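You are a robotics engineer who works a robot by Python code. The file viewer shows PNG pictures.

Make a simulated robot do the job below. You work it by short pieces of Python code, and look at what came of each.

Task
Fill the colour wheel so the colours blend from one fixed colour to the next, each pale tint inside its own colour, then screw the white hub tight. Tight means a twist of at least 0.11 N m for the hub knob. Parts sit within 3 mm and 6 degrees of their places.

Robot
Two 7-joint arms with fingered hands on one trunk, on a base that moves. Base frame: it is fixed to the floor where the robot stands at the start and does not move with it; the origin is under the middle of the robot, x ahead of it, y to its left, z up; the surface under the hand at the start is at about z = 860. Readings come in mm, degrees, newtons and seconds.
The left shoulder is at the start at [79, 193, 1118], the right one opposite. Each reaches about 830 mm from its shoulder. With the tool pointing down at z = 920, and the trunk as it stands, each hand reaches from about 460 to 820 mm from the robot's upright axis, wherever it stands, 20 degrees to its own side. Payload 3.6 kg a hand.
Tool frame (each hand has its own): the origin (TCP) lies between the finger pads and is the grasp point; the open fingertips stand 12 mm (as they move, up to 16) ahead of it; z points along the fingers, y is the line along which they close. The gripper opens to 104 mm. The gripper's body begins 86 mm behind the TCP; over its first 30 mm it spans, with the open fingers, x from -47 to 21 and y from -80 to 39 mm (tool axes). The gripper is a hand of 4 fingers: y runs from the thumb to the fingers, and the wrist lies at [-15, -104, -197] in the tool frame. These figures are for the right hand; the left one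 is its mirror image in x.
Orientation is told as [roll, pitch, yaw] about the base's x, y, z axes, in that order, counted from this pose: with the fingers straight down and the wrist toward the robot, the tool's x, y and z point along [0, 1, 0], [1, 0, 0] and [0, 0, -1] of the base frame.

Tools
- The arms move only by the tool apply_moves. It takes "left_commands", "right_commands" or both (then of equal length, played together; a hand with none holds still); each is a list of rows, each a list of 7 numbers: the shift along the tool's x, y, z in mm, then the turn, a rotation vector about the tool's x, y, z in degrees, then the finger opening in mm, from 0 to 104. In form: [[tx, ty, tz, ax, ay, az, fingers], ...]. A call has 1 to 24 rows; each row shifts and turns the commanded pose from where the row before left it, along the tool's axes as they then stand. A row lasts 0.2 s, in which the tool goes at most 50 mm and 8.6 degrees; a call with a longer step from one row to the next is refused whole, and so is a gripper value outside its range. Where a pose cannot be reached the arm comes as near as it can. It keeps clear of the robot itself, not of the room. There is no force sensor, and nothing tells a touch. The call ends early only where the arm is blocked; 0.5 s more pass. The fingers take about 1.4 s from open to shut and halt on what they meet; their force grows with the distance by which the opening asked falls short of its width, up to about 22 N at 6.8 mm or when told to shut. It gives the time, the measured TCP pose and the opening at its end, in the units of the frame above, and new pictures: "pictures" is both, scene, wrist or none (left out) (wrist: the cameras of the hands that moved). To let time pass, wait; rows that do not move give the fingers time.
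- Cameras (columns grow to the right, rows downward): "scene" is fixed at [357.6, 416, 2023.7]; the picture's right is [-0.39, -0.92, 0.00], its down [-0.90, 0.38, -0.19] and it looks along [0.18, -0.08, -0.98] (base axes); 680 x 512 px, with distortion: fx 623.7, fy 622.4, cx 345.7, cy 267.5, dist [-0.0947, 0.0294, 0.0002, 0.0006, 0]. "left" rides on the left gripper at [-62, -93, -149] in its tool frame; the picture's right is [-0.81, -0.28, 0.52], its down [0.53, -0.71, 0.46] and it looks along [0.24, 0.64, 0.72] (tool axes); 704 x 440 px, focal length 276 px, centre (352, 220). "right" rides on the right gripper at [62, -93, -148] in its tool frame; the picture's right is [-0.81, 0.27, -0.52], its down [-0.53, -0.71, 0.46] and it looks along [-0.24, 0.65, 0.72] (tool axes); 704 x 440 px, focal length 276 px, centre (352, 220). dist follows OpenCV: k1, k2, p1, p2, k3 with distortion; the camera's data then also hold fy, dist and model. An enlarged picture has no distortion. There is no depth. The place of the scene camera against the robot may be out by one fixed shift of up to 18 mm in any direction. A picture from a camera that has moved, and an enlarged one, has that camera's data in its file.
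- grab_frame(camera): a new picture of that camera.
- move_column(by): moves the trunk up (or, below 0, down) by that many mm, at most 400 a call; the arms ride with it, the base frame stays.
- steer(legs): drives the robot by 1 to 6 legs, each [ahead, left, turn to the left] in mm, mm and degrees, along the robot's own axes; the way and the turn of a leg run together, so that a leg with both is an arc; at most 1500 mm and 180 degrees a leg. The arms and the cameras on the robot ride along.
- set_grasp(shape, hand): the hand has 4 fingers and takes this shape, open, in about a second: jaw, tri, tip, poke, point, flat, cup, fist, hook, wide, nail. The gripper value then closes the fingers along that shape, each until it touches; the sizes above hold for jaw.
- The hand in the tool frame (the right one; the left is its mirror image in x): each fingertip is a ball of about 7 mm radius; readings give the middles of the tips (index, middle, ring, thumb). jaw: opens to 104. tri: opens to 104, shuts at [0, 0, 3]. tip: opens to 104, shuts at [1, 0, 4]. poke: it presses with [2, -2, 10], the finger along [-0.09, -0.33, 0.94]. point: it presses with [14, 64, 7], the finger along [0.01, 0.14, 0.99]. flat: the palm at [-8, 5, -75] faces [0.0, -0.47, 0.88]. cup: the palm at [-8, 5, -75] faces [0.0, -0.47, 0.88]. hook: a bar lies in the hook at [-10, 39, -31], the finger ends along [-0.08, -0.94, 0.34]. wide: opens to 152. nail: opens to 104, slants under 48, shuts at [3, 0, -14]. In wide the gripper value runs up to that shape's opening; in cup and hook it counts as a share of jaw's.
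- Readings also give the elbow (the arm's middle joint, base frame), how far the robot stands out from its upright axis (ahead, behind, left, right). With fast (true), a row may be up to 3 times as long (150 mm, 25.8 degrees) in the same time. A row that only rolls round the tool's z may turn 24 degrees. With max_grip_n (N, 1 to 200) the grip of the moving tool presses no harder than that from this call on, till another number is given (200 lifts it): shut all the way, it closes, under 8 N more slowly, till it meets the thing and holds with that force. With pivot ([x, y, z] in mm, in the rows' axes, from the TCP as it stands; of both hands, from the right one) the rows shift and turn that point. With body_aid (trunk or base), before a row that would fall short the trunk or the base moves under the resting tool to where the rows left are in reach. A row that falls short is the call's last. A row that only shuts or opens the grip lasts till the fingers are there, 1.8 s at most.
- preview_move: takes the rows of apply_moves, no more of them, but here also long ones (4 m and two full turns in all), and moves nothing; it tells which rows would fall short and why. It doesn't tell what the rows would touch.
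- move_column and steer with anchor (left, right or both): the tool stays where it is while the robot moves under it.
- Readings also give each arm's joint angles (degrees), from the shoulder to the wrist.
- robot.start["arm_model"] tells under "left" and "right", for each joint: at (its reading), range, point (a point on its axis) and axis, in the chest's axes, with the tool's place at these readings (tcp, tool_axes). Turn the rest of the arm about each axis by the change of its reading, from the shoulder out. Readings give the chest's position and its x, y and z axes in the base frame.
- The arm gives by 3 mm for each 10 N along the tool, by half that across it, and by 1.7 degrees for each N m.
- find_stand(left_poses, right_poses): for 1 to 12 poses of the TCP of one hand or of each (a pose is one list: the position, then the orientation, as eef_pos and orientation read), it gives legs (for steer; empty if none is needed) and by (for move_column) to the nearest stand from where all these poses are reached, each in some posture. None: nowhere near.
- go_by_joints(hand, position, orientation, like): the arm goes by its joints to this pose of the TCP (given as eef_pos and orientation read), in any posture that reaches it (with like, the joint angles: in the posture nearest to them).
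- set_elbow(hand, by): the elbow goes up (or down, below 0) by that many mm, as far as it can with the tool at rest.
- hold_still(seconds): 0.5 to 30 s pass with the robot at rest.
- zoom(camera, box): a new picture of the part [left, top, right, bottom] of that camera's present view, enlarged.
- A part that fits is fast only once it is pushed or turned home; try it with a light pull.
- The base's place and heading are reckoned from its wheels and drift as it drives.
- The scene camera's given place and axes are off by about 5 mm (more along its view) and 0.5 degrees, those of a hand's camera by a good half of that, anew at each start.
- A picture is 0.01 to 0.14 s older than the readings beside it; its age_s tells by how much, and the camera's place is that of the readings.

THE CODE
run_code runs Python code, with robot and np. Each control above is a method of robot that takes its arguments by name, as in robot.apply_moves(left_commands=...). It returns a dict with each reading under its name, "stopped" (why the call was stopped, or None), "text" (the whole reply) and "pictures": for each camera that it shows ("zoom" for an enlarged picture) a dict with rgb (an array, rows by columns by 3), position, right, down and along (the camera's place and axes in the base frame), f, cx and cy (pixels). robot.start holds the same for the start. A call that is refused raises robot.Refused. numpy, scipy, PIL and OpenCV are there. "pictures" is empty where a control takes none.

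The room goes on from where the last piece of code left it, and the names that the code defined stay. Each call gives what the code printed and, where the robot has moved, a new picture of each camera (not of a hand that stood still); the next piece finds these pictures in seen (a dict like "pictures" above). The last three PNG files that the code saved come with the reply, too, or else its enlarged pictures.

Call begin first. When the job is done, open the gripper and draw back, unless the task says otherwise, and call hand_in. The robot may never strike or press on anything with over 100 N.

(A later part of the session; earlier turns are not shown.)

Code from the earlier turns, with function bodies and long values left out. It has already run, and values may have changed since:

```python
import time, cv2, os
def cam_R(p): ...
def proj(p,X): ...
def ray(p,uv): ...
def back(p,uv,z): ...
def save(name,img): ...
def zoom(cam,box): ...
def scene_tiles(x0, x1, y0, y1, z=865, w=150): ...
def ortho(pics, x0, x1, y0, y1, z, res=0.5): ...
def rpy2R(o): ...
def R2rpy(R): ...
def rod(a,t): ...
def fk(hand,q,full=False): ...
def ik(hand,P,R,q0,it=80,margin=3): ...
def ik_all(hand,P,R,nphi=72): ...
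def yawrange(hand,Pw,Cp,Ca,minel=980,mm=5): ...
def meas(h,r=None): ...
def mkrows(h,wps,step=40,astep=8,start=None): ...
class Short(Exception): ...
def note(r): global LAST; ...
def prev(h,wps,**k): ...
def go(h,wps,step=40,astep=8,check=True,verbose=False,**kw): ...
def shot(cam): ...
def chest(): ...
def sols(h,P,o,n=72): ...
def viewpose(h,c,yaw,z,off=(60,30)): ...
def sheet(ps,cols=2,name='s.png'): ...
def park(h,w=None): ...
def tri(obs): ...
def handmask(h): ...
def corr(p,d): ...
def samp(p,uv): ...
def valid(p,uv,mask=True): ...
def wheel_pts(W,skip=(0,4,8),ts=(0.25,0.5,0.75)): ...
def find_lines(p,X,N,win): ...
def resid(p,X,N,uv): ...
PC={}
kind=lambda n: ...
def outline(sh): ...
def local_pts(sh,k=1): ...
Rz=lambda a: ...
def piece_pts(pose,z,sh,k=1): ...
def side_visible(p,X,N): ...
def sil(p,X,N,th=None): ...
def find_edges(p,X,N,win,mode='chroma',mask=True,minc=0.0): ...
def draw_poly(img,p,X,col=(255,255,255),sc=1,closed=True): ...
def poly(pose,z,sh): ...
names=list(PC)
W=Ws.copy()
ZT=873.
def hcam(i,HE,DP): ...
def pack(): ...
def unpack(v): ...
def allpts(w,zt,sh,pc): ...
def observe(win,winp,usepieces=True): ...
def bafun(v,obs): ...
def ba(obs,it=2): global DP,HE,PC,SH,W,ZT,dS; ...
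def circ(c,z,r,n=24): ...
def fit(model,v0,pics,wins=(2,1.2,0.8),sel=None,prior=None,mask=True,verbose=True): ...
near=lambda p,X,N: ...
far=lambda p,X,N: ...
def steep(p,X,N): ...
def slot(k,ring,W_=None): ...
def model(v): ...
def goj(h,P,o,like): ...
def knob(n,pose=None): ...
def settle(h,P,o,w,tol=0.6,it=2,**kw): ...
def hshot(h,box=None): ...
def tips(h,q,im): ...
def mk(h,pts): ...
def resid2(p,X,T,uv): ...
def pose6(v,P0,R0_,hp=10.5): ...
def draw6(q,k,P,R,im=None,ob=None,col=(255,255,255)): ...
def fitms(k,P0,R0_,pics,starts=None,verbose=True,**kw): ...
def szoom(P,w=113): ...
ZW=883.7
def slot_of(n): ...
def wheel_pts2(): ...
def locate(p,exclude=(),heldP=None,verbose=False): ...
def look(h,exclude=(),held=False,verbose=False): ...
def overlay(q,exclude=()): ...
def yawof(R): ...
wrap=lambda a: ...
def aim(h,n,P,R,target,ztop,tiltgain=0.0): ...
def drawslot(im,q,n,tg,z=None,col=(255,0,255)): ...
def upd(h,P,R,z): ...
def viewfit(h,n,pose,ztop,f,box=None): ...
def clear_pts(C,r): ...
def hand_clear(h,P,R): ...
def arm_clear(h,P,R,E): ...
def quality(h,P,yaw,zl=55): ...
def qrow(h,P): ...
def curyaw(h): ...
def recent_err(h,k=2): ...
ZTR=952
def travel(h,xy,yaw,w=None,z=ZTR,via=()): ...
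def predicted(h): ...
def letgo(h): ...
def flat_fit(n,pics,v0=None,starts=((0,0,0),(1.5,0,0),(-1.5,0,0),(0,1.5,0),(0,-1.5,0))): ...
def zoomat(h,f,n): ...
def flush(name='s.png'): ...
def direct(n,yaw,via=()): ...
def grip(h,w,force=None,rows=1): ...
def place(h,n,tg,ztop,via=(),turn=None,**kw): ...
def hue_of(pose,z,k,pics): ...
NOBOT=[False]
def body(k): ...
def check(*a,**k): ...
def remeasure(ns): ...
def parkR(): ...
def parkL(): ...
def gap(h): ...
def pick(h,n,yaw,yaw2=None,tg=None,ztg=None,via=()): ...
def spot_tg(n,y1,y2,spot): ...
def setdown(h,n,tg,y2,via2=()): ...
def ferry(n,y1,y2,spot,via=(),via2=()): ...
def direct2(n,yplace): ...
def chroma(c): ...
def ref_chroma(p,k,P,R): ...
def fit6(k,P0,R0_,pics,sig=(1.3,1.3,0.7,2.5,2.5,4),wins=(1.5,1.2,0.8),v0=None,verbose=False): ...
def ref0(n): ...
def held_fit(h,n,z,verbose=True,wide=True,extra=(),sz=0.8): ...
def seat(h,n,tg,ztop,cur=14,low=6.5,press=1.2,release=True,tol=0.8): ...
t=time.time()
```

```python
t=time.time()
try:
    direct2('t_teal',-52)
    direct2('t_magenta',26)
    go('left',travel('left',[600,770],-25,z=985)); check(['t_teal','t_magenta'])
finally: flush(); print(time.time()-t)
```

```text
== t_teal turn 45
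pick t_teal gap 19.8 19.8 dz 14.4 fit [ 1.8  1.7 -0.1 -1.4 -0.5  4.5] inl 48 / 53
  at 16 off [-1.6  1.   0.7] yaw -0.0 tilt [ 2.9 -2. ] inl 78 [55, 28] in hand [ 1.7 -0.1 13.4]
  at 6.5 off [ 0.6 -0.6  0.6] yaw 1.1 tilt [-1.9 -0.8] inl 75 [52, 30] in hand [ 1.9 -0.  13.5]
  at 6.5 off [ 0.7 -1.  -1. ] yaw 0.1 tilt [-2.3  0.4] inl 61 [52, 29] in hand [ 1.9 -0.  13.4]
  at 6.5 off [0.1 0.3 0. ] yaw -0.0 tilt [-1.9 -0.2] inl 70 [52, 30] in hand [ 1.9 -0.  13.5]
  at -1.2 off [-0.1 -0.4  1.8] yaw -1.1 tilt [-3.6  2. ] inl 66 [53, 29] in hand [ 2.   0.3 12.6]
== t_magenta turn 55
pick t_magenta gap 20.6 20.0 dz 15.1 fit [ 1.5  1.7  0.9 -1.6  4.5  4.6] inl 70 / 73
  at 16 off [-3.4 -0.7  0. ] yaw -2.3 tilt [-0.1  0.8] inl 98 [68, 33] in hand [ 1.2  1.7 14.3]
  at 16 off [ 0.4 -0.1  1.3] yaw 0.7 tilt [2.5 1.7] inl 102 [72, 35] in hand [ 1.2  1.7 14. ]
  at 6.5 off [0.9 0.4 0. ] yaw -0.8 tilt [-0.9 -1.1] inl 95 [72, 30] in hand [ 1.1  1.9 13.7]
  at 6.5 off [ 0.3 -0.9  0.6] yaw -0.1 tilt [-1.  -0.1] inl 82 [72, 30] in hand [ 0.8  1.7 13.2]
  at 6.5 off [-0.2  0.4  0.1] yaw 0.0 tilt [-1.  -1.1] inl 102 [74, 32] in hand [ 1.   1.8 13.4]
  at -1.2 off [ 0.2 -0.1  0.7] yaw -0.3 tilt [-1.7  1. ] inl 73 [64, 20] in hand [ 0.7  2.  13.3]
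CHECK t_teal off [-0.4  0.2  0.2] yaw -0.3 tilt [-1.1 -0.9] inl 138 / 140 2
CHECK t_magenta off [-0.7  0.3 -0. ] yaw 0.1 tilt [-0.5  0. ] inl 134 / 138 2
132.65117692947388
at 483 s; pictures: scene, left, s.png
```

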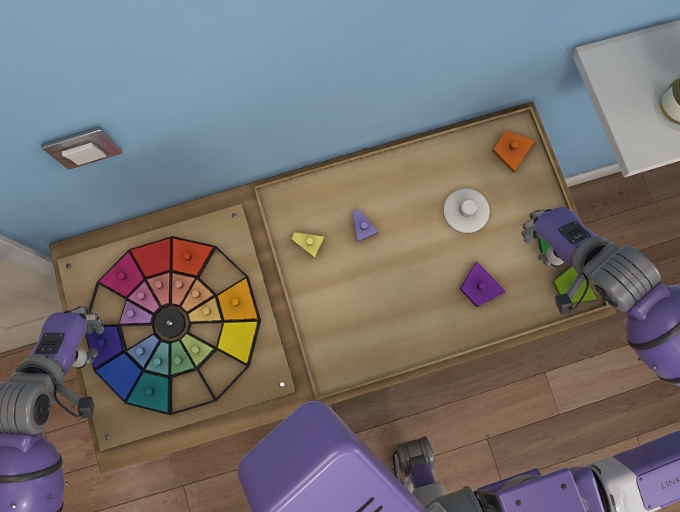

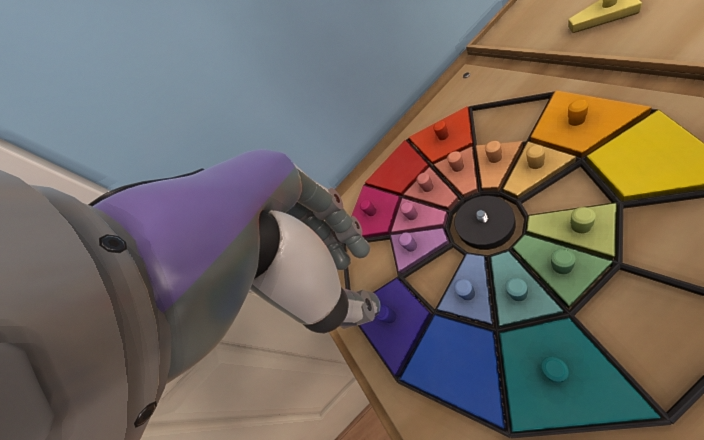

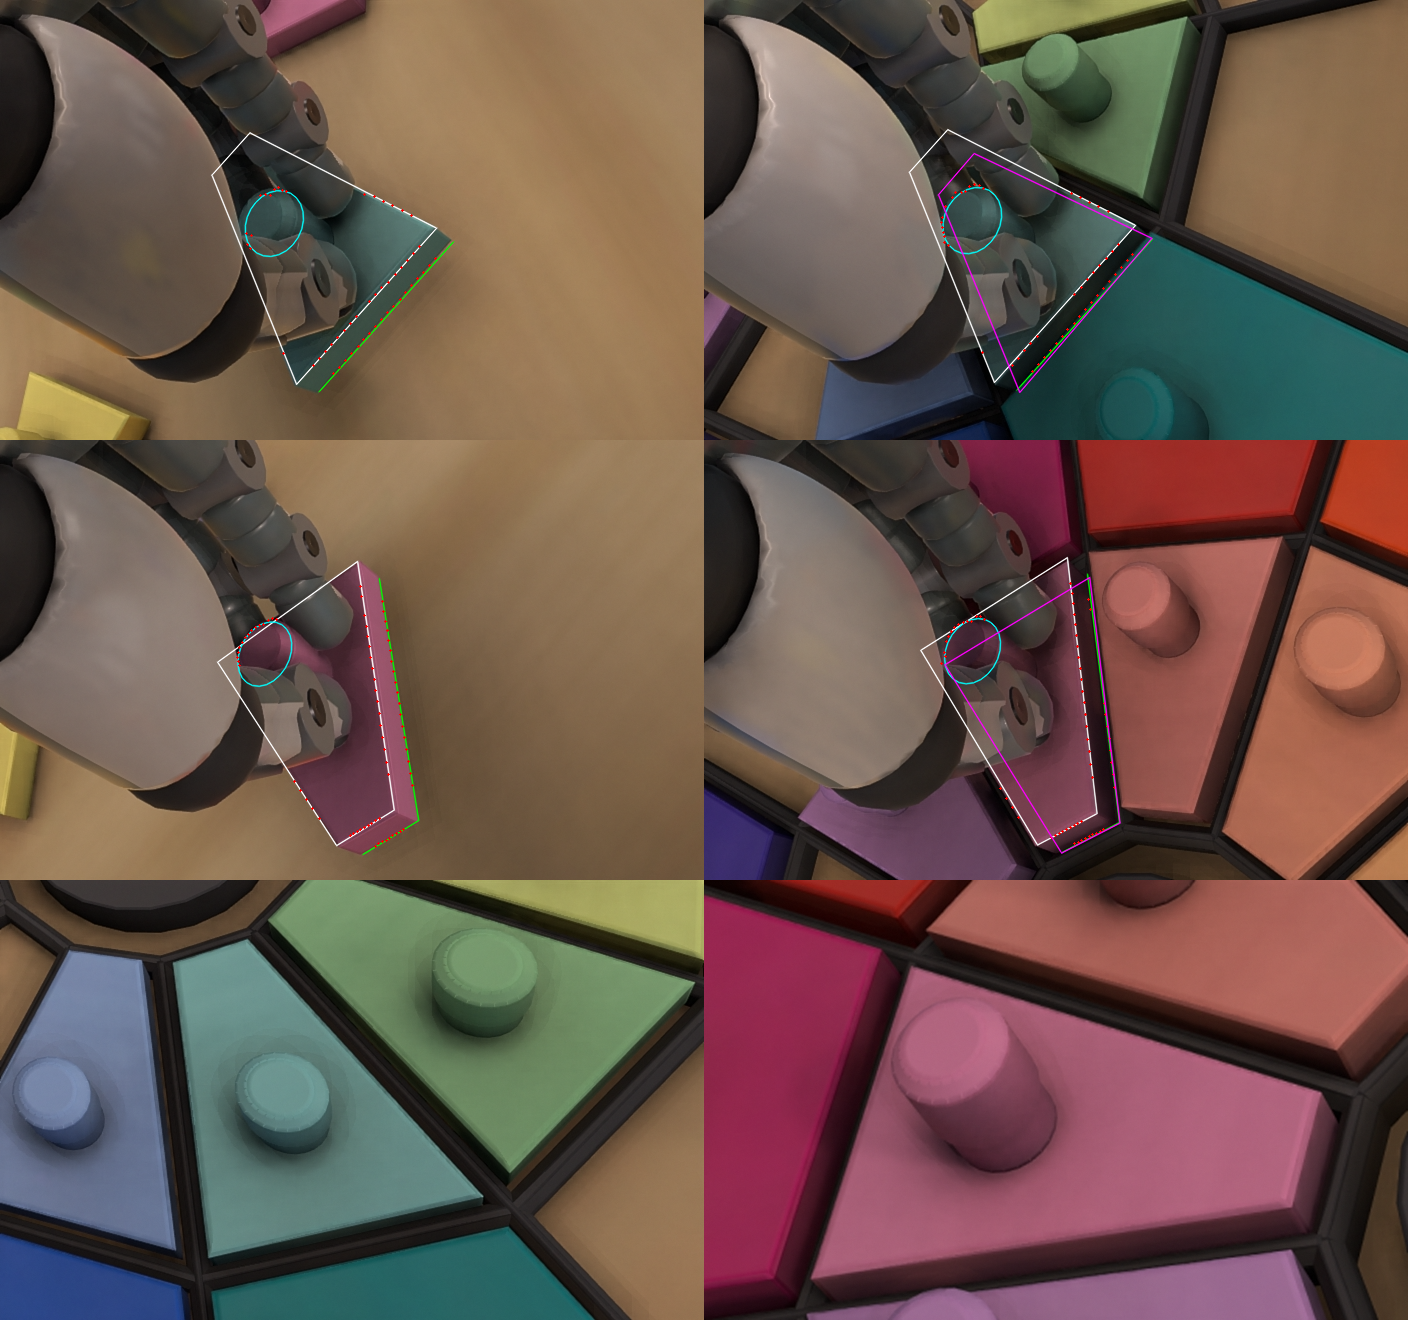

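```python
t=time.time()
try:
    direct2('t_yellow',35)
    direct2('t_indigo',-108)
    go('left',travel('left',[590,780],-25,z=985)); check(['t_yellow','t_indigo'])
finally: flush(); print(time.time()-t)
```

```text
== t_yellow turn 11
pick t_yellow gap 18.6 18.3 dz 14.7 fit [0.7 3.2 0.7 0.3 0.6 2.2] inl 34 / 39
  at 16 off [-1.1 -0.1  0.4] yaw 0.6 tilt [-0.2 -2.4] inl 33 [38, 0] in hand [ 3.   4.1 13.6]
  at 6.5 off [-0.6 -0.2  0.5] yaw -0.2 tilt [-0.  -2.2] inl 33 [36, 0] in hand [ 2.9  4.  13.4]
  at -1.2 off [ 0.1 -0.7  0.7] yaw -1.2 tilt [-0. -1.] inl 13 [17, 0] in hand [ 2.3  3.4 13.1]
== t_indigo turn -97
pick t_indigo gap 18.2 16.4 dz 14.4 fit [-1.2  2.3  0.2 -1.7  4.   5. ] inl 42 / 44
  at 16 off [ 0.8  0.7 -0. ] yaw -2.2 tilt [ 0.1 -2.5] inl 49 [37, 21] in hand [ 2.2 -1.2 14.2]
  at 6.5 off [0.8 0.4 0.2] yaw -0.2 tilt [-1.3 -3.4] inl 77 [45, 35] in hand [ 2.5 -1.5 13.9]
  at 6.5 off [ 0.2 -0.7  0.2] yaw -0.3 tilt [-0.9 -3.2] inl 73 [47, 36] in hand [ 2.4 -1.5 13.8]
  at -1.2 off [-2.7 -0.7  1.2] yaw 0.3 tilt [ 1.2 -1.8] inl 62 [42, 29] in hand [ 1.7 -0.9 14.5]
CHECK t_yellow off [0.1 0.5 0.2] yaw -0.3 tilt [0.1 0.4] inl 107 / 119 2
CHECK t_indigo off [ 0.2 -0.8  0.1] yaw 0.2 tilt [-0.1 -0.6] inl 136 / 142 2
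114.47854399681091
at 522 s; pictures: scene, left, s.png
```

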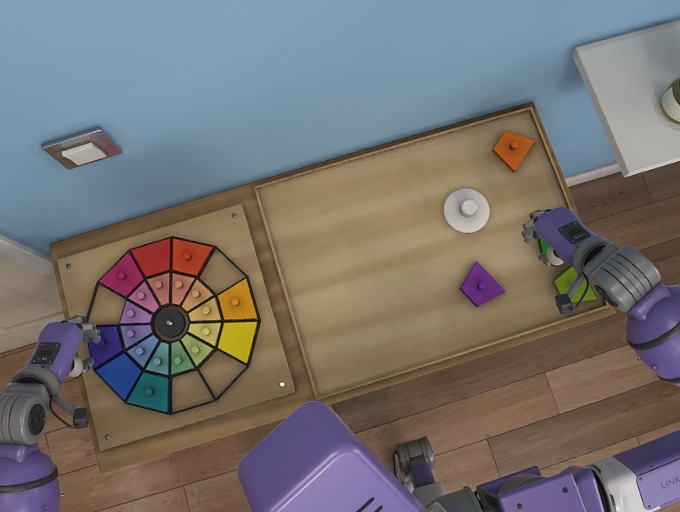

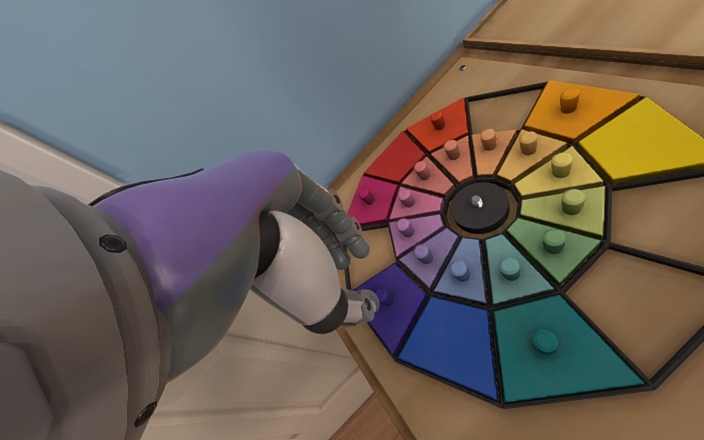

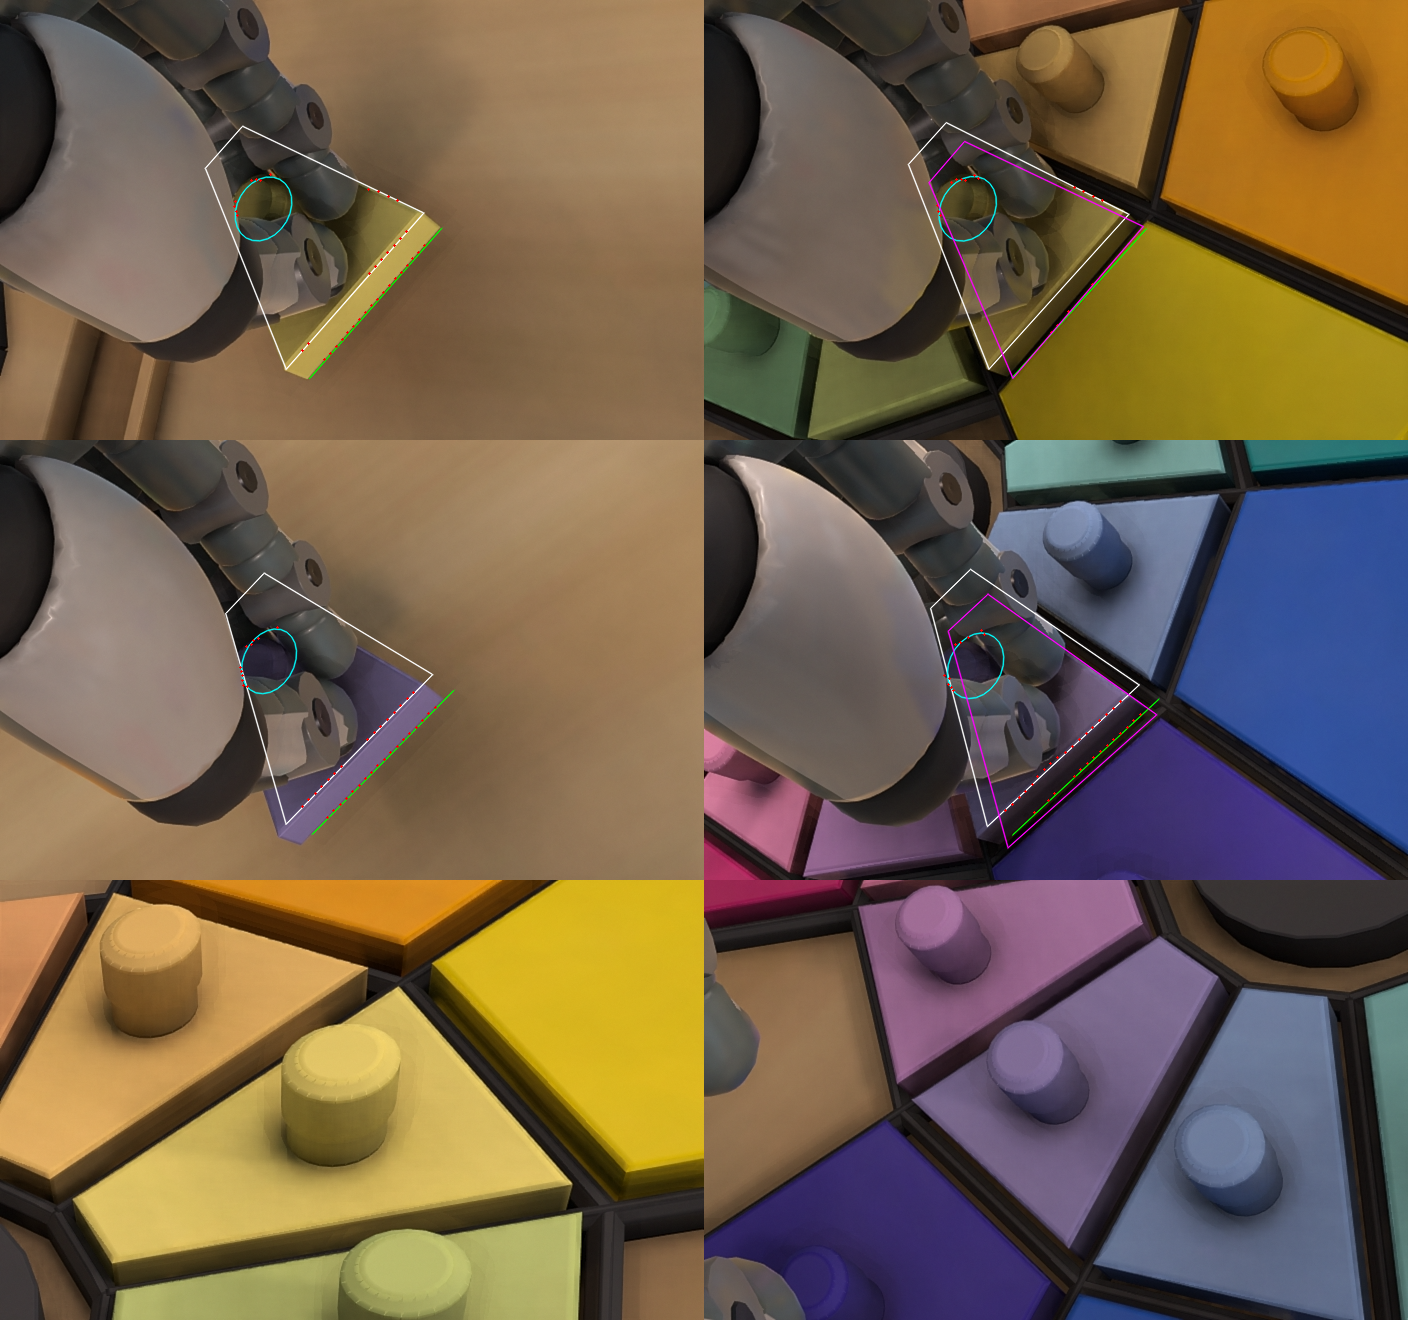

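```python
t=time.time()
try:
    parkL()
    ferry('violet',40,75,'D')
    ferry('green',-30,80,'C')
    ferry('ygreen',25,20,'A')
    v=[([630,50,ZTR],-40)]
    ferry('orange',-40,40,'B',via=v,via2=v)
    parkR(); remeasure(['violet','green','ygreen','orange'])
finally: flush(); print(time.time()-t)
```

```text
pick violet gap 17.8 17.8 dz 14.0 fit [ 0.4  1.9  0.4 -0.6  0.4  2.1] inl 62 / 68
  over spot [-0.8 -2.1 10. ] -1.3 inl 58
pick green gap 15.8 16.0 dz 13.6 fit [ 1.1  1.6  0.6  0.5 -0.4  3.6] inl 68 / 74
  over spot [-0.3  1.1 12. ] -0.7 inl 70
pick ygreen gap 19.8 19.5 dz 15.0 fit [-0.2  0.5  0.3 -1.   3.9  2. ] inl 64 / 68
  over spot [-0.6 -1.3 11.4] -1.6 inl 61
pick orange gap 19.6 19.2 dz 14.4 fit [-0.1  0.3  0.4  1.5  2.9  0.1] inl 59 / 63
  over spot [-1.3 -0.8 11.5] -1.8 inl 65
seen violet [517.6 273.6 -34.2] [-0.5  1.7  0.9] 41 / 42
seen green [ 531.7  381.  -174.3] [1.6 1.4 0.3] 39 / 42
seen ygreen [636.4 367.6 -94.2] [ 2.   2.3 -0.4] 28 / 42
seen orange [623.2 263.  -61.6] [0.7 1.5 4.3] 14 / 42
158.58293914794922
Traceback (most recent call last):
  File "code57", line 10, in <module>
    parkR(); remeasure(['violet','green','ygreen','orange'])
             ~~~~~~~~~^^^^^^^^^^^^^^^^^^^^^^^^^^^^^^^^^^^^^^
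  File "code44", line 21, in remeasure
    if sc<0.6*tot: save('s2.png',s['rgb']); raise Short('not found '+n)
                                            ^^^^^^^^^^^^^^^^^^^^^^^^^^^
Short: not found orange
at 590 s; pictures: scene, left, s2.png, s.png
```

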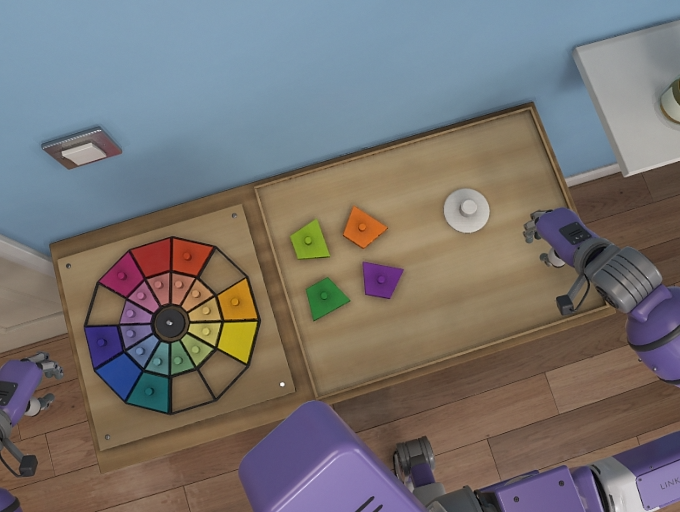

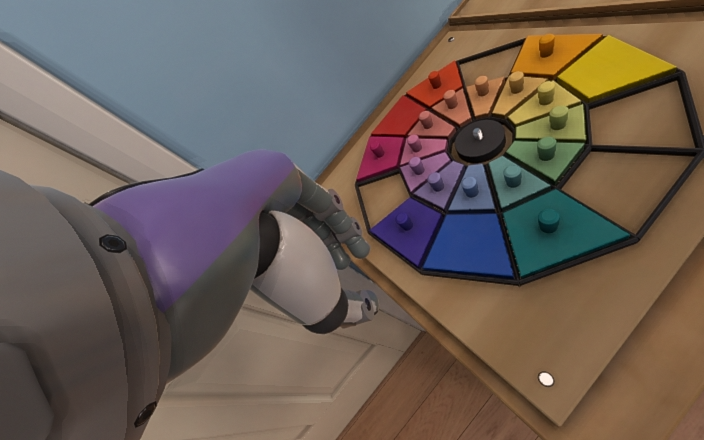

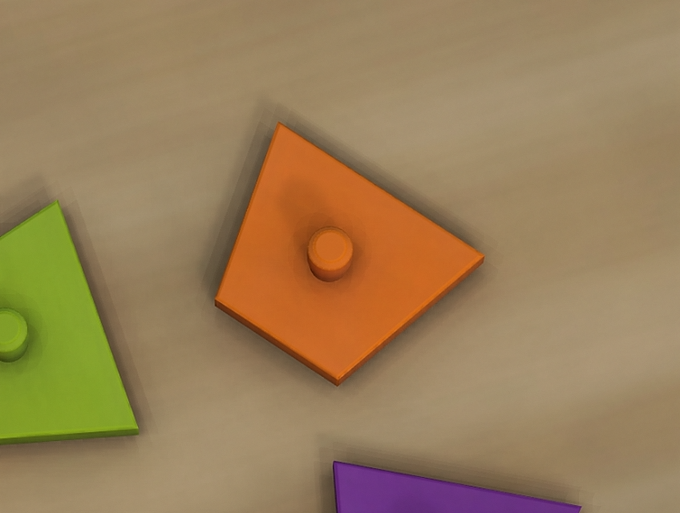

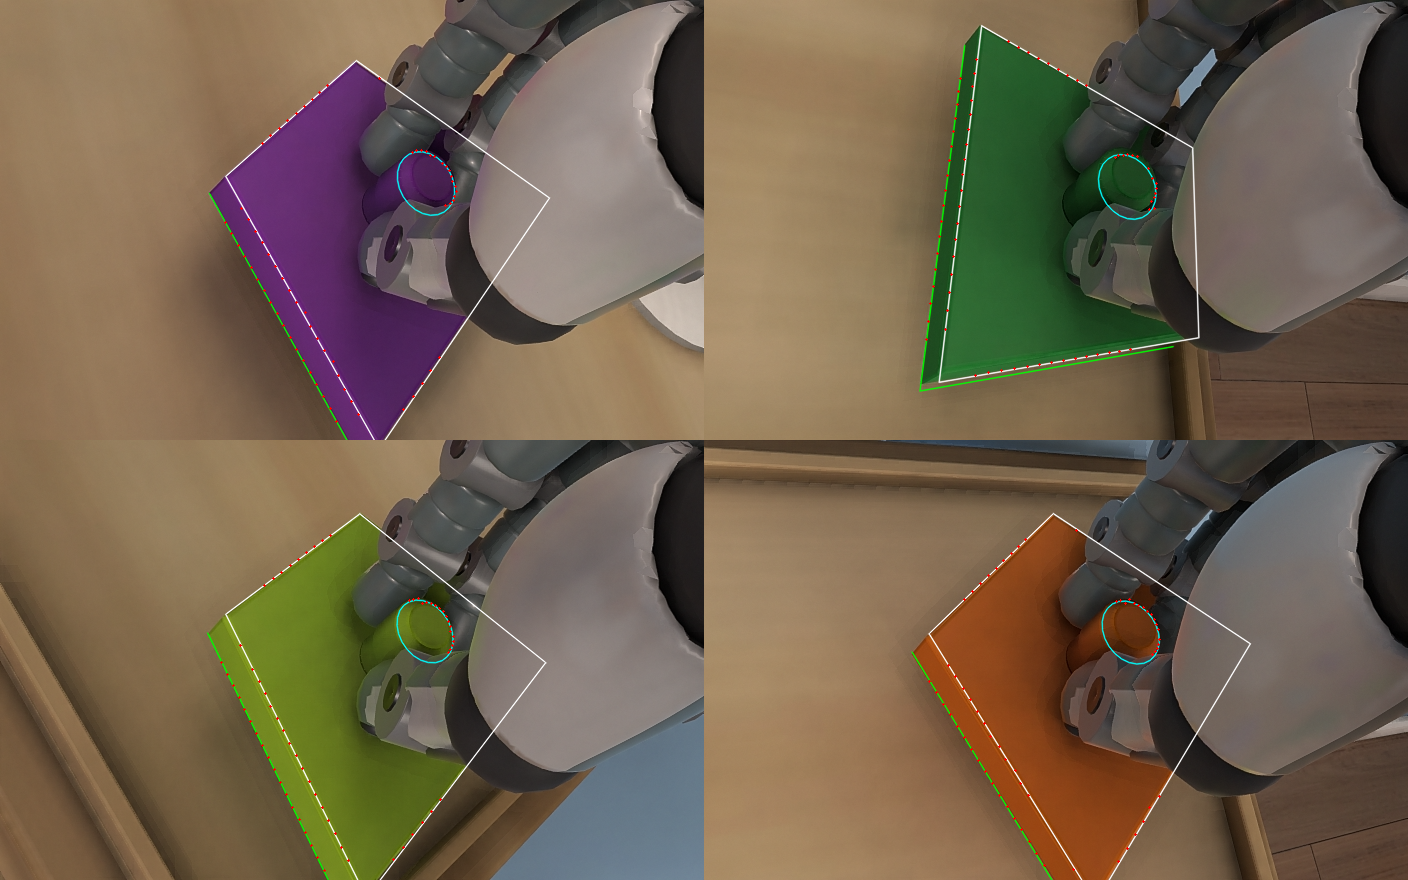

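```python
for n in ('orange','ygreen'):
    s=szoom(np.r_[PC[n][:2],ZT]); v,sc,tot=flat_fit(n,[s],starts=[(x,y,a) for x in (-3,-1,1,3) for y in (-3,-1,1,3) for a in (-2,2)]); print(n,v,v-PC[n],sc,tot)
    assert sc>0.8*tot; PC[n]=v
t=time.time()
try:
    direct2('green',-75)
    direct2('violet',30)
    go('left',travel('left',[590,800],-25,z=1010)); check(['green','violet'])
finally: flush(); print(time.time()-t)
```

```text
orange [622.084 265.252 -57.761] [-0.434  3.778  8.087] 36.44723559748979 42
ygreen [638.553 367.393 -94.173] [ 2.12  -0.187  0.051] 39.40955740062328 42
== green turn -12
pick green gap 19.6 19.6 dz 14.5 fit [0.7 0.6 0.3 0.6 0.7 1. ] inl 60 / 66
  at 16 off [-0.5  1.   0.6] yaw -0.1 tilt [ 0.8 -1.1] inl 85 [58, 47] in hand [ 1.   1.1 13.5]
  at 6.5 off [-0.4 -0.3 -0.1] yaw -0.1 tilt [ 0.5 -1. ] inl 92 [59, 48] in hand [ 1.1  0.9 13.2]
  at -1.2 off [-0.1 -0.2  0.2] yaw -0.9 tilt [ 0.7 -0.2] inl 98 [62, 46] in hand [ 1.4  0.9 13.9]
== violet turn 88
pick violet gap 19.7 19.4 dz 14.1 fit [-0.4 -0.   0.9  0.8  1.1  1.2] inl 55 / 59
  at 16 off [-2.3  0.7  0.4] yaw -0.0 tilt [ 0.  -0.1] inl 74 [58, 21] in hand [ 0.5  1.7 13.4]
  at 6.5 off [-0.3 -0.2  0. ] yaw -0.1 tilt [ 0.1 -0.1] inl 77 [59, 21] in hand [ 0.4  1.7 13.2]
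  at -1.2 off [-0.2 -0.9  0.3] yaw 0.3 tilt [1.1 0.4] inl 68 [56, 20] in hand [ 0.7  1.3 13.4]
CHECK green off [ 0.3 -0.8  0.9] yaw 0.1 tilt [-0.1  0.6] inl 106 / 118 2
CHECK violet off [ 0.2 -0.1 -0.1] yaw -0.4 tilt [ 0.1 -0.2] inl 119 / 124 2
113.58189368247986
at 628 s; pictures: scene, left, s.png
```

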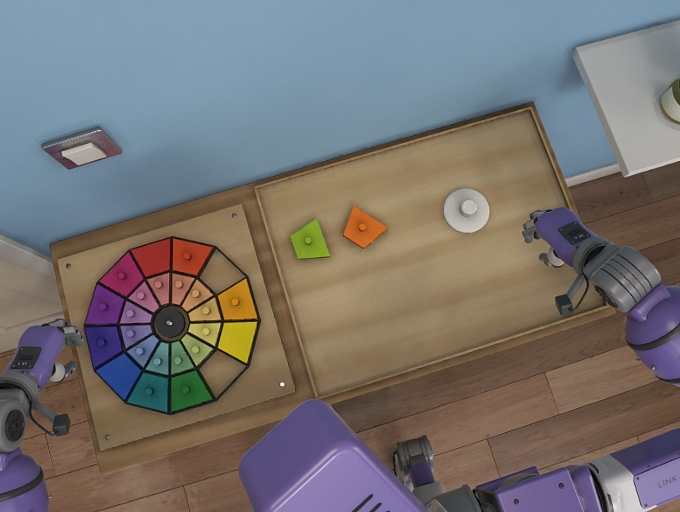

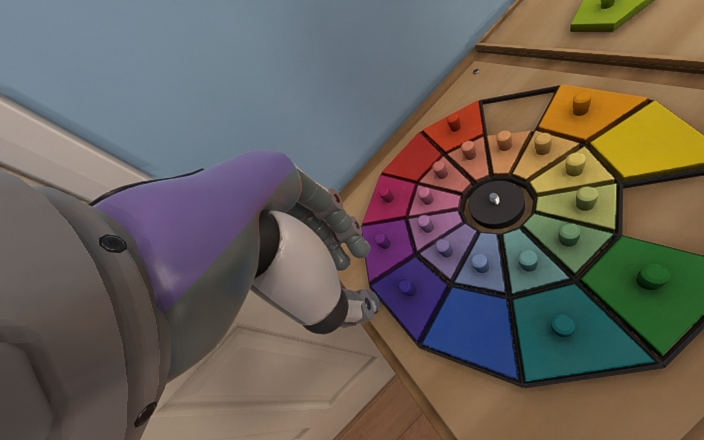

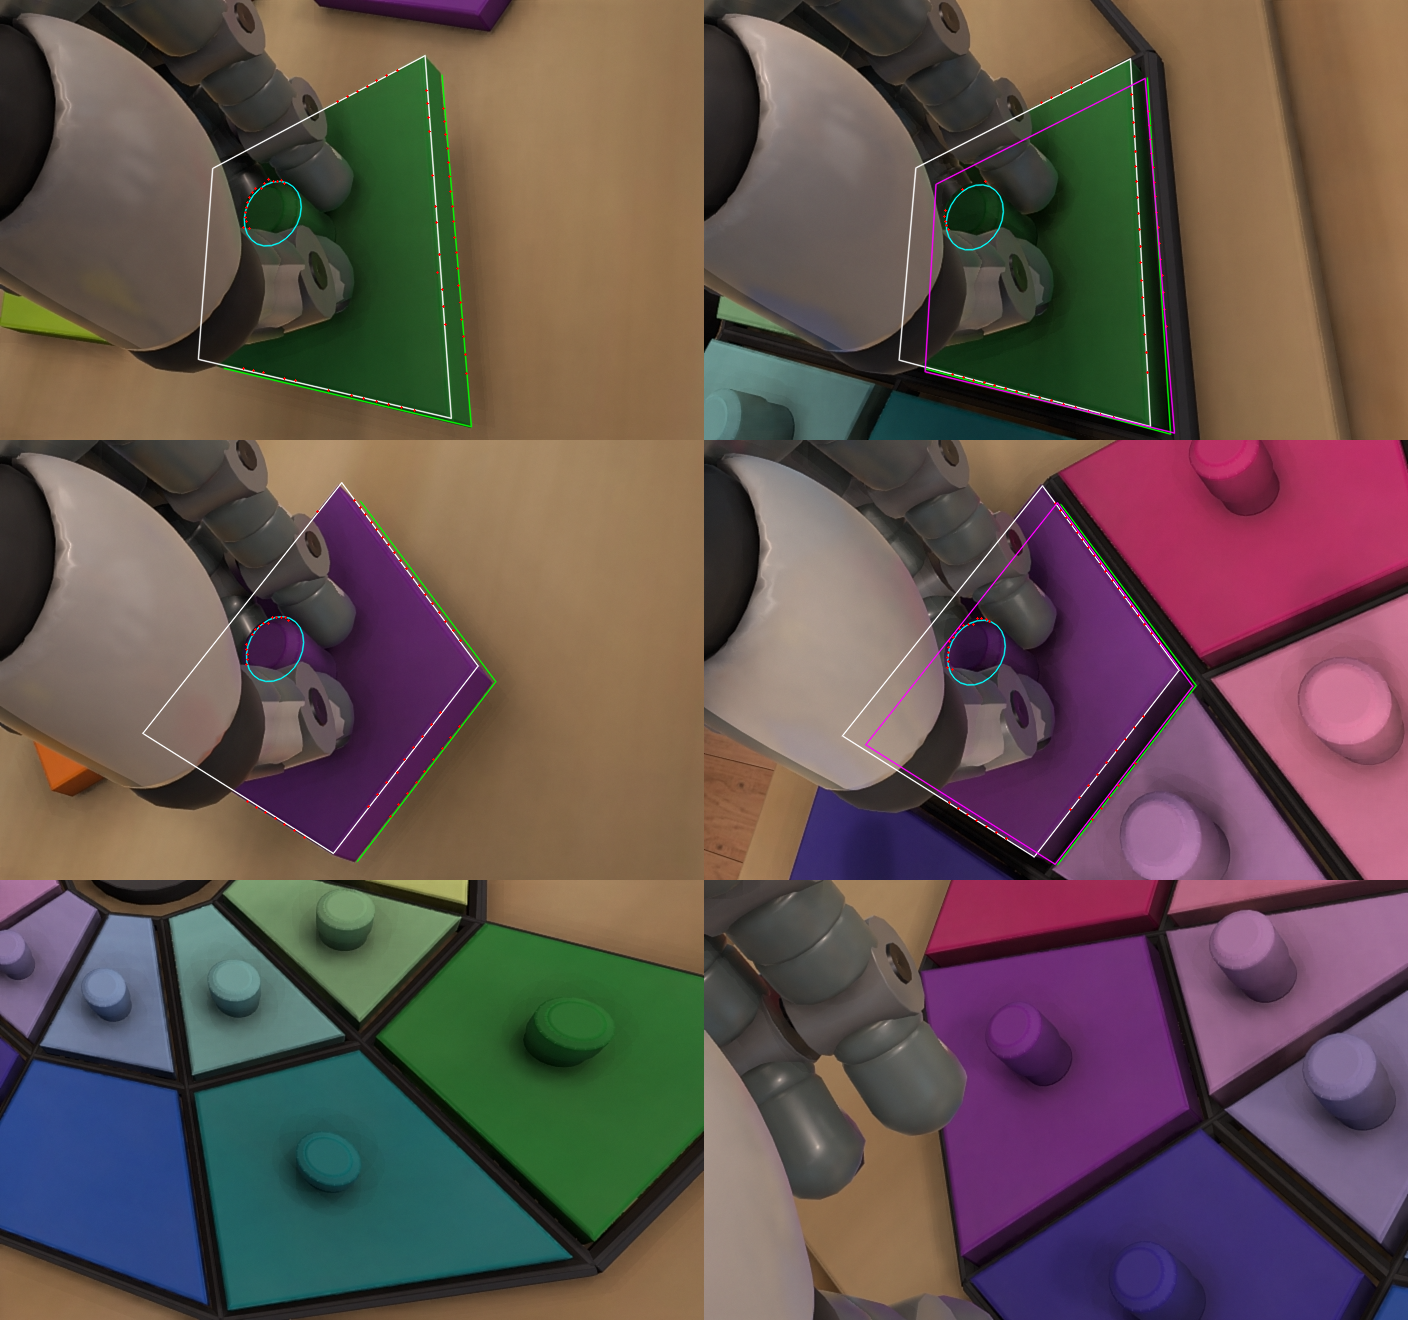

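```python
t=time.time()
try:
    direct2('ygreen',-75)
    direct2('orange',-35)
    go('left',travel('left',[540,720],-6,z=1000)); check(['ygreen','orange'])
finally: flush(); print(time.time()-t)
```

```text
== ygreen turn -62
pick ygreen gap 20.1 20.1 dz 14.1 fit [2.9 1.1 1.  0.6 3.2 0.5] inl 63 / 69
  at 16 off [ 0.8 -0.3 -0.1] yaw 1.5 tilt [-1.  -2.6] inl 91 [68, 35] in hand [ 2.4  4.1 13.6]
  at 6.5 off [ 0.8 -0.3  0.4] yaw -1.8 tilt [-1.8 -1.3] inl 96 [64, 35] in hand [ 2.8  4.1 13.7]
  at 6.5 off [-0.1  0.1  0.6] yaw -0.8 tilt [-1.6 -1.3] inl 94 [66, 35] in hand [ 2.8  3.9 13.2]
  at -1.2 off [-0.4 -0.6  0.2] yaw 0.1 tilt [-0.7  0.2] inl 88 [57, 35] in hand [ 2.6  4.  13.1]
== orange turn -9
pick orange gap 19.6 18.2 dz 14.6 fit [1.4 1.7 0.3 1.6 3.7 6.8] inl 71 / 76
  at 16 off [-0.3 -0.5  2.3] yaw -2.1 tilt [ 0.7 -1.6] inl 117 [75, 46] in hand [ 2.   1.7 13.8]
  at 6.5 off [0.4 0.5 1.1] yaw -0.4 tilt [ 0.4 -1.6] inl 116 [75, 45] in hand [ 1.9  1.6 13.4]
  at -1.2 off [0.1 0.2 0.6] yaw 0.5 tilt [ 0.2 -1.3] inl 102 [68, 45] in hand [ 1.9  1.2 13. ]
CHECK ygreen off [-0.4 -0.7  0.4] yaw 0.1 tilt [-0.1 -0.4] inl 140 / 141 2
CHECK orange off [ 0.1 -0.6 -0.5] yaw 0.1 tilt [ 0.1 -0. ] inl 133 / 136 2
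115.65183353424072
at 663 s; pictures: scene, left, s.png
```

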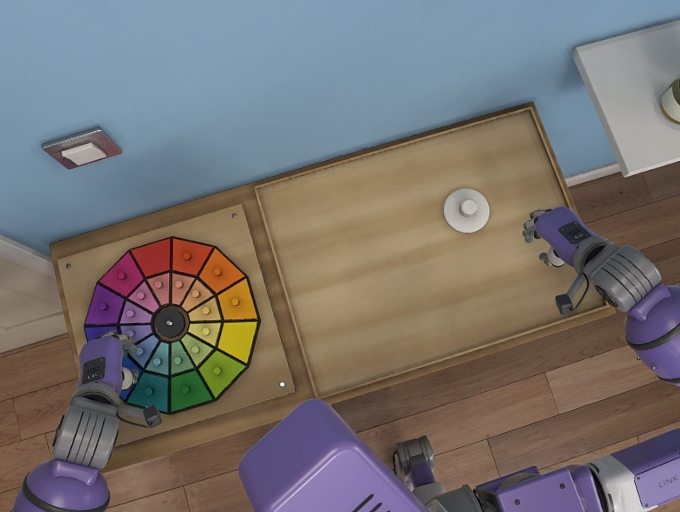

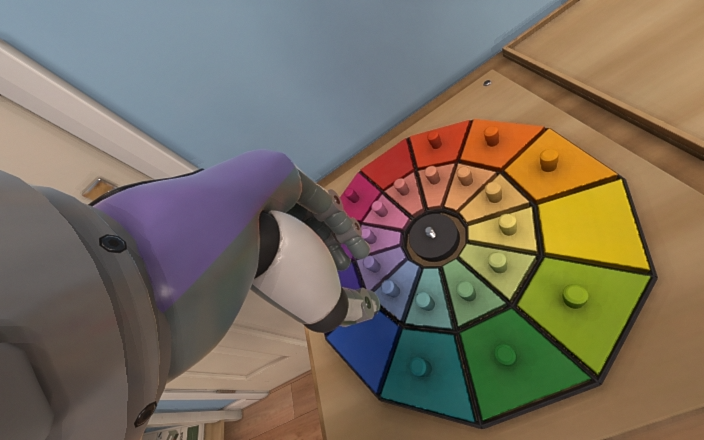

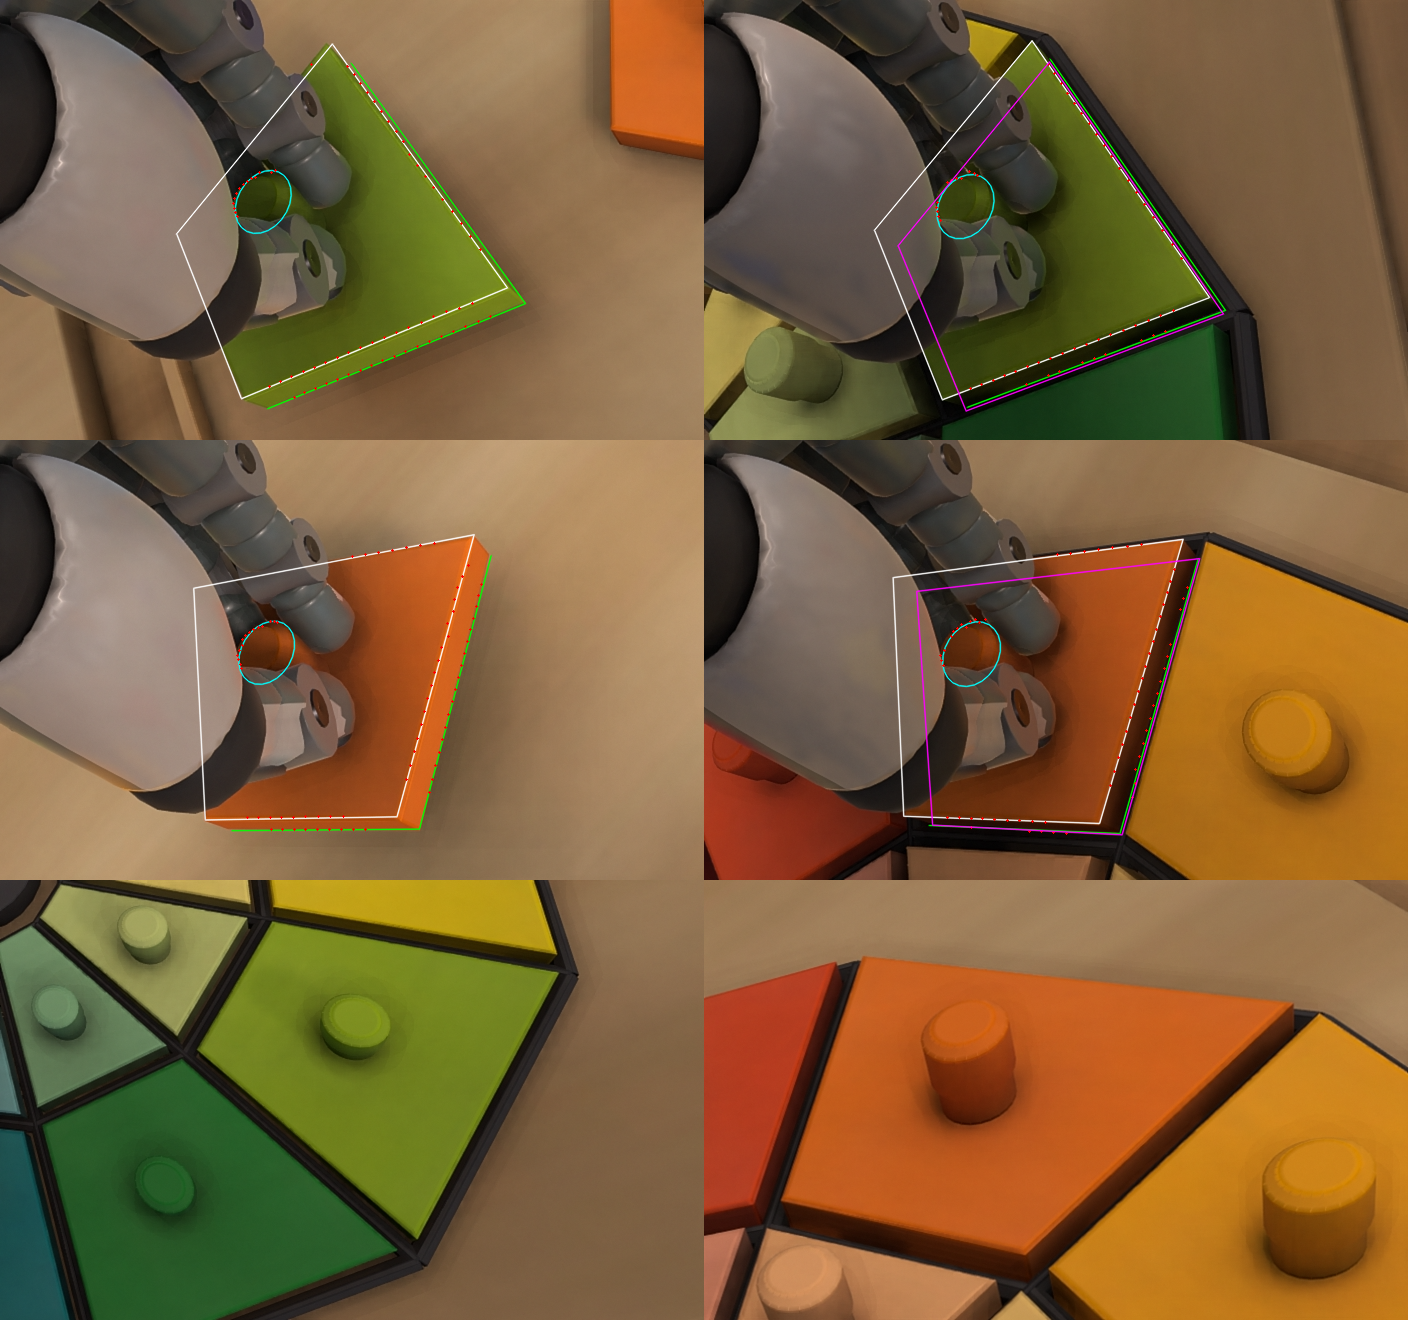

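```python
go('left',travel('left',[560,850],-40,z=1010))
check(names,show=False)
f,_=look('right'); 
def zbox(h,f,C,rad):
    X=circ(C,C[2],rad)[0]; uv=proj(f,X); lo=uv.min(0); hi=uv.max(0)
    z=zoom(h,[max(0,lo[0]),max(0,lo[1]),min(704,hi[0]),min(440,hi[1])])
    for k in ('position','right','down','along'): z[k]=f[k]
    z['hand']=h; return z
zh=zbox('right',f,[577,66,875],55); sh=szoom([577,66,875]); save('s.png',zh['rgb']); save('s2.png',sh['rgb'])
sw=szoom([W[0],W[1],884],260); save('s3.png',sw['rgb'])
```

```text
CHECK indigo off [ 0.1  0.5 -0.2] yaw 0.1 tilt [0.2 0.1] inl 129 / 131 2
CHECK yorange off [ 0.3 -0.4 -0.3] yaw 0.1 tilt [-0.   0.1] inl 128 / 132 2
CHECK teal off [-0.2  0.7 -0.1] yaw 0.0 tilt [-0.1  0. ] inl 133 / 143 2
CHECK rorange off [-0.5 -0.1 -0.5] yaw 0.1 tilt [0.1 0.1] inl 107 / 110 2
CHECK magenta off [-0.4 -0.5 -0.4] yaw 0.1 tilt [-0.3 -0.2] inl 121 / 126 2
CHECK violet off [ 0.3  0.  -0.2] yaw -0.4 tilt [0.1 0. ] inl 103 / 108 2
CHECK orange off [ 0.2 -0.6 -0.5] yaw 0.0 tilt [-0.1  0.2] inl 121 / 123 2
CHECK green off [ 0.4 -0.6 -0.1] yaw 0.1 tilt [-0.1  0.1] inl 130 / 136 2
CHECK ygreen off [-0.3 -0.6 -0.2] yaw 0.1 tilt [-0.1  0.1] inl 130 / 136 2
CHECK t_ygreen off [0.5 0.3 0.5] yaw 0.2 tilt [ 1.3 -2.8] inl 127 / 127 2
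CHECK t_blue off [ 0.5 -0.5  0.4] yaw 0.4 tilt [ 0.5 -0.8] inl 127 / 132 2
CHECK t_green off [ 0.6 -0.5 -0. ] yaw 0.2 tilt [-0.3 -0.5] inl 125 / 131 2
CHECK t_violet off [-0.   0.3 -0.1] yaw -0.5 tilt [-0.2 -0.4] inl 128 / 135 2
CHECK t_rorange off [-0.7  0.1 -0.3] yaw 0.2 tilt [-0.5 -0.2] inl 105 / 107 2
CHECK t_yorange off [ 0.6  0.1 -0.1] yaw 0.0 tilt [-1.  0.] inl 113 / 117 2
CHECK t_indigo off [ 0.4 -0.7 -0.3] yaw 0.1 tilt [-0.3 -0.1] inl 121 / 126 2
CHECK t_yellow off [ 0.2  0.5 -0.2] yaw -0.3 tilt [-0.2 -0.2] inl 108 / 117 2
CHECK t_teal off [-0.3  0.3 -0.1] yaw -0.3 tilt [-0.3 -0.1] inl 132 / 136 2
CHECK t_orange off [ 0.1  0.6 -0.4] yaw 0.6 tilt [-0.6  0.2] inl 120 / 125 2
CHECK t_red off [ 0.4  0.5 -0.2] yaw 0.2 tilt [-0.3 -0.5] inl 105 / 111 2
CHECK t_magenta off [-0.6  0.4 -0.2] yaw 0.1 tilt [-0.5 -0.1] inl 121 / 127 2
at 664 s; pictures: scene, left, s.png, s2.png, s3.png
```

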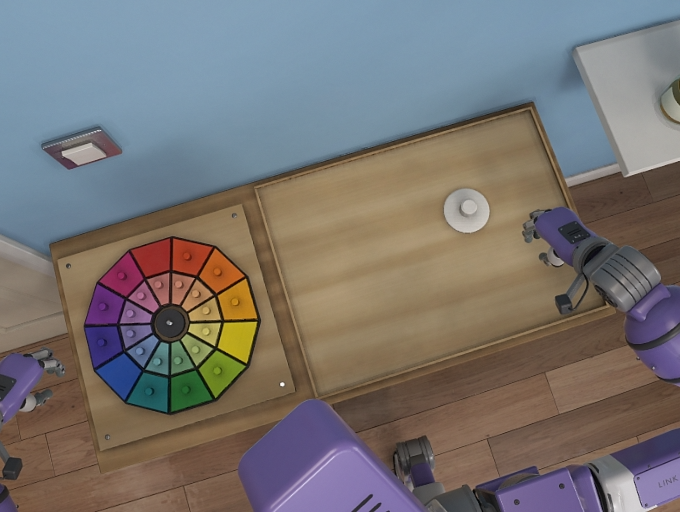

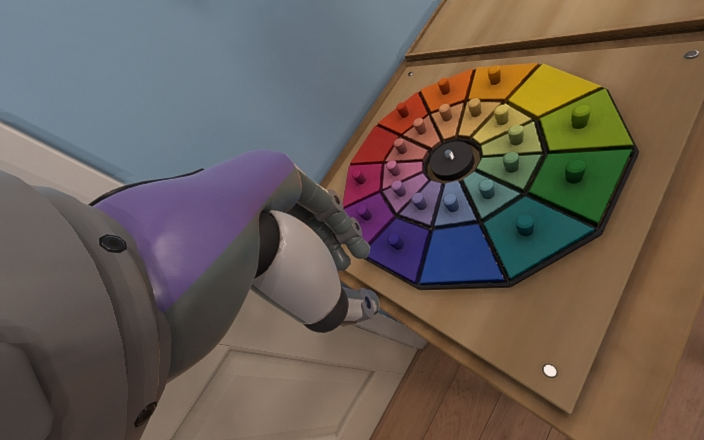

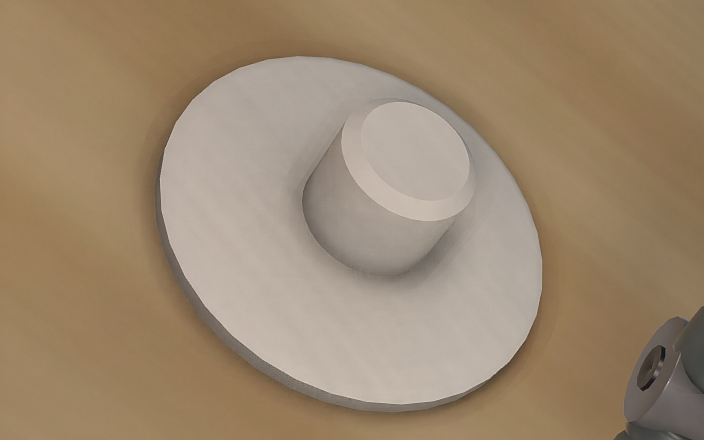

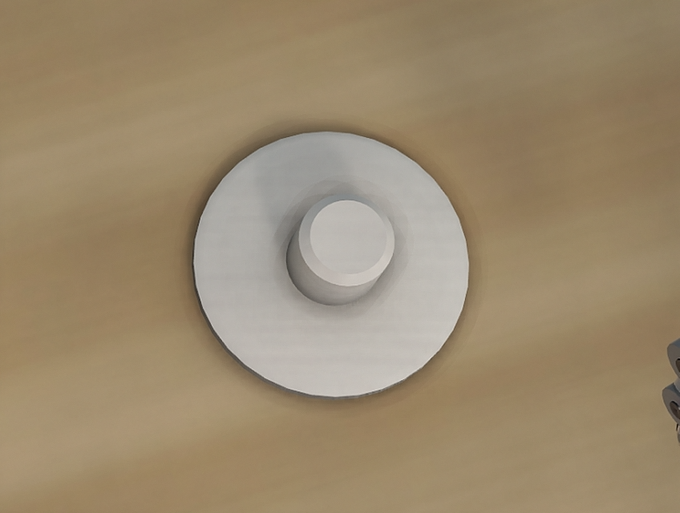

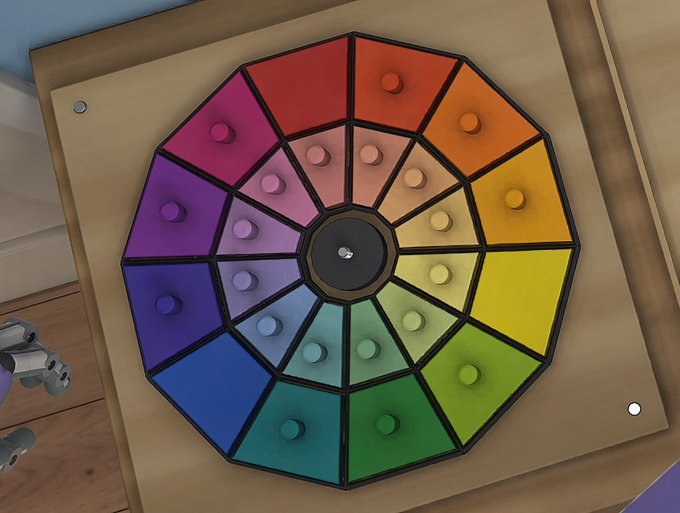

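```python
n='t_ygreen'; tg=slot_of(n); pics=[szoom(np.r_[tg[:2],ZW])]
for xy,yaw,zz in (([560,720],-50,965),([620,690],-100,965),([540,640],50,970)):
    go('left',travel('left',xy,yaw,z=zz)); f,_=look('left',(n,)); pics.append(zoomat('left',f,n))
NOBOT[0]=True; P0=np.r_[knob(n,tg),ZW]
P,R,info=fitms('t',P0,Rz(tg[2]),pics,sig=(2,2,2,4,4,4),starts=[[0]*6,[0,0,0.5,2.8,1.3,0],[0,0,1,0,0,0]]); NOBOT[0]=False
print(P-P0,np.degrees(R[:2,2]))
sheet([p['rgb'] for p in pics[1:]]+[draw6(pics[1],'t',P,R)])
```

```text
fit v [ 0.5 -0.   0.3  1.7  0.2  0.2] sd [0.1 0.1 0.1 0.4 0.4 0.2] inl 220 / 241 scores [203, 203, 202]
[0.457 0.277 0.285] [ 0.242 -1.718]
at 672 s; pictures: scene, left, s.png
```

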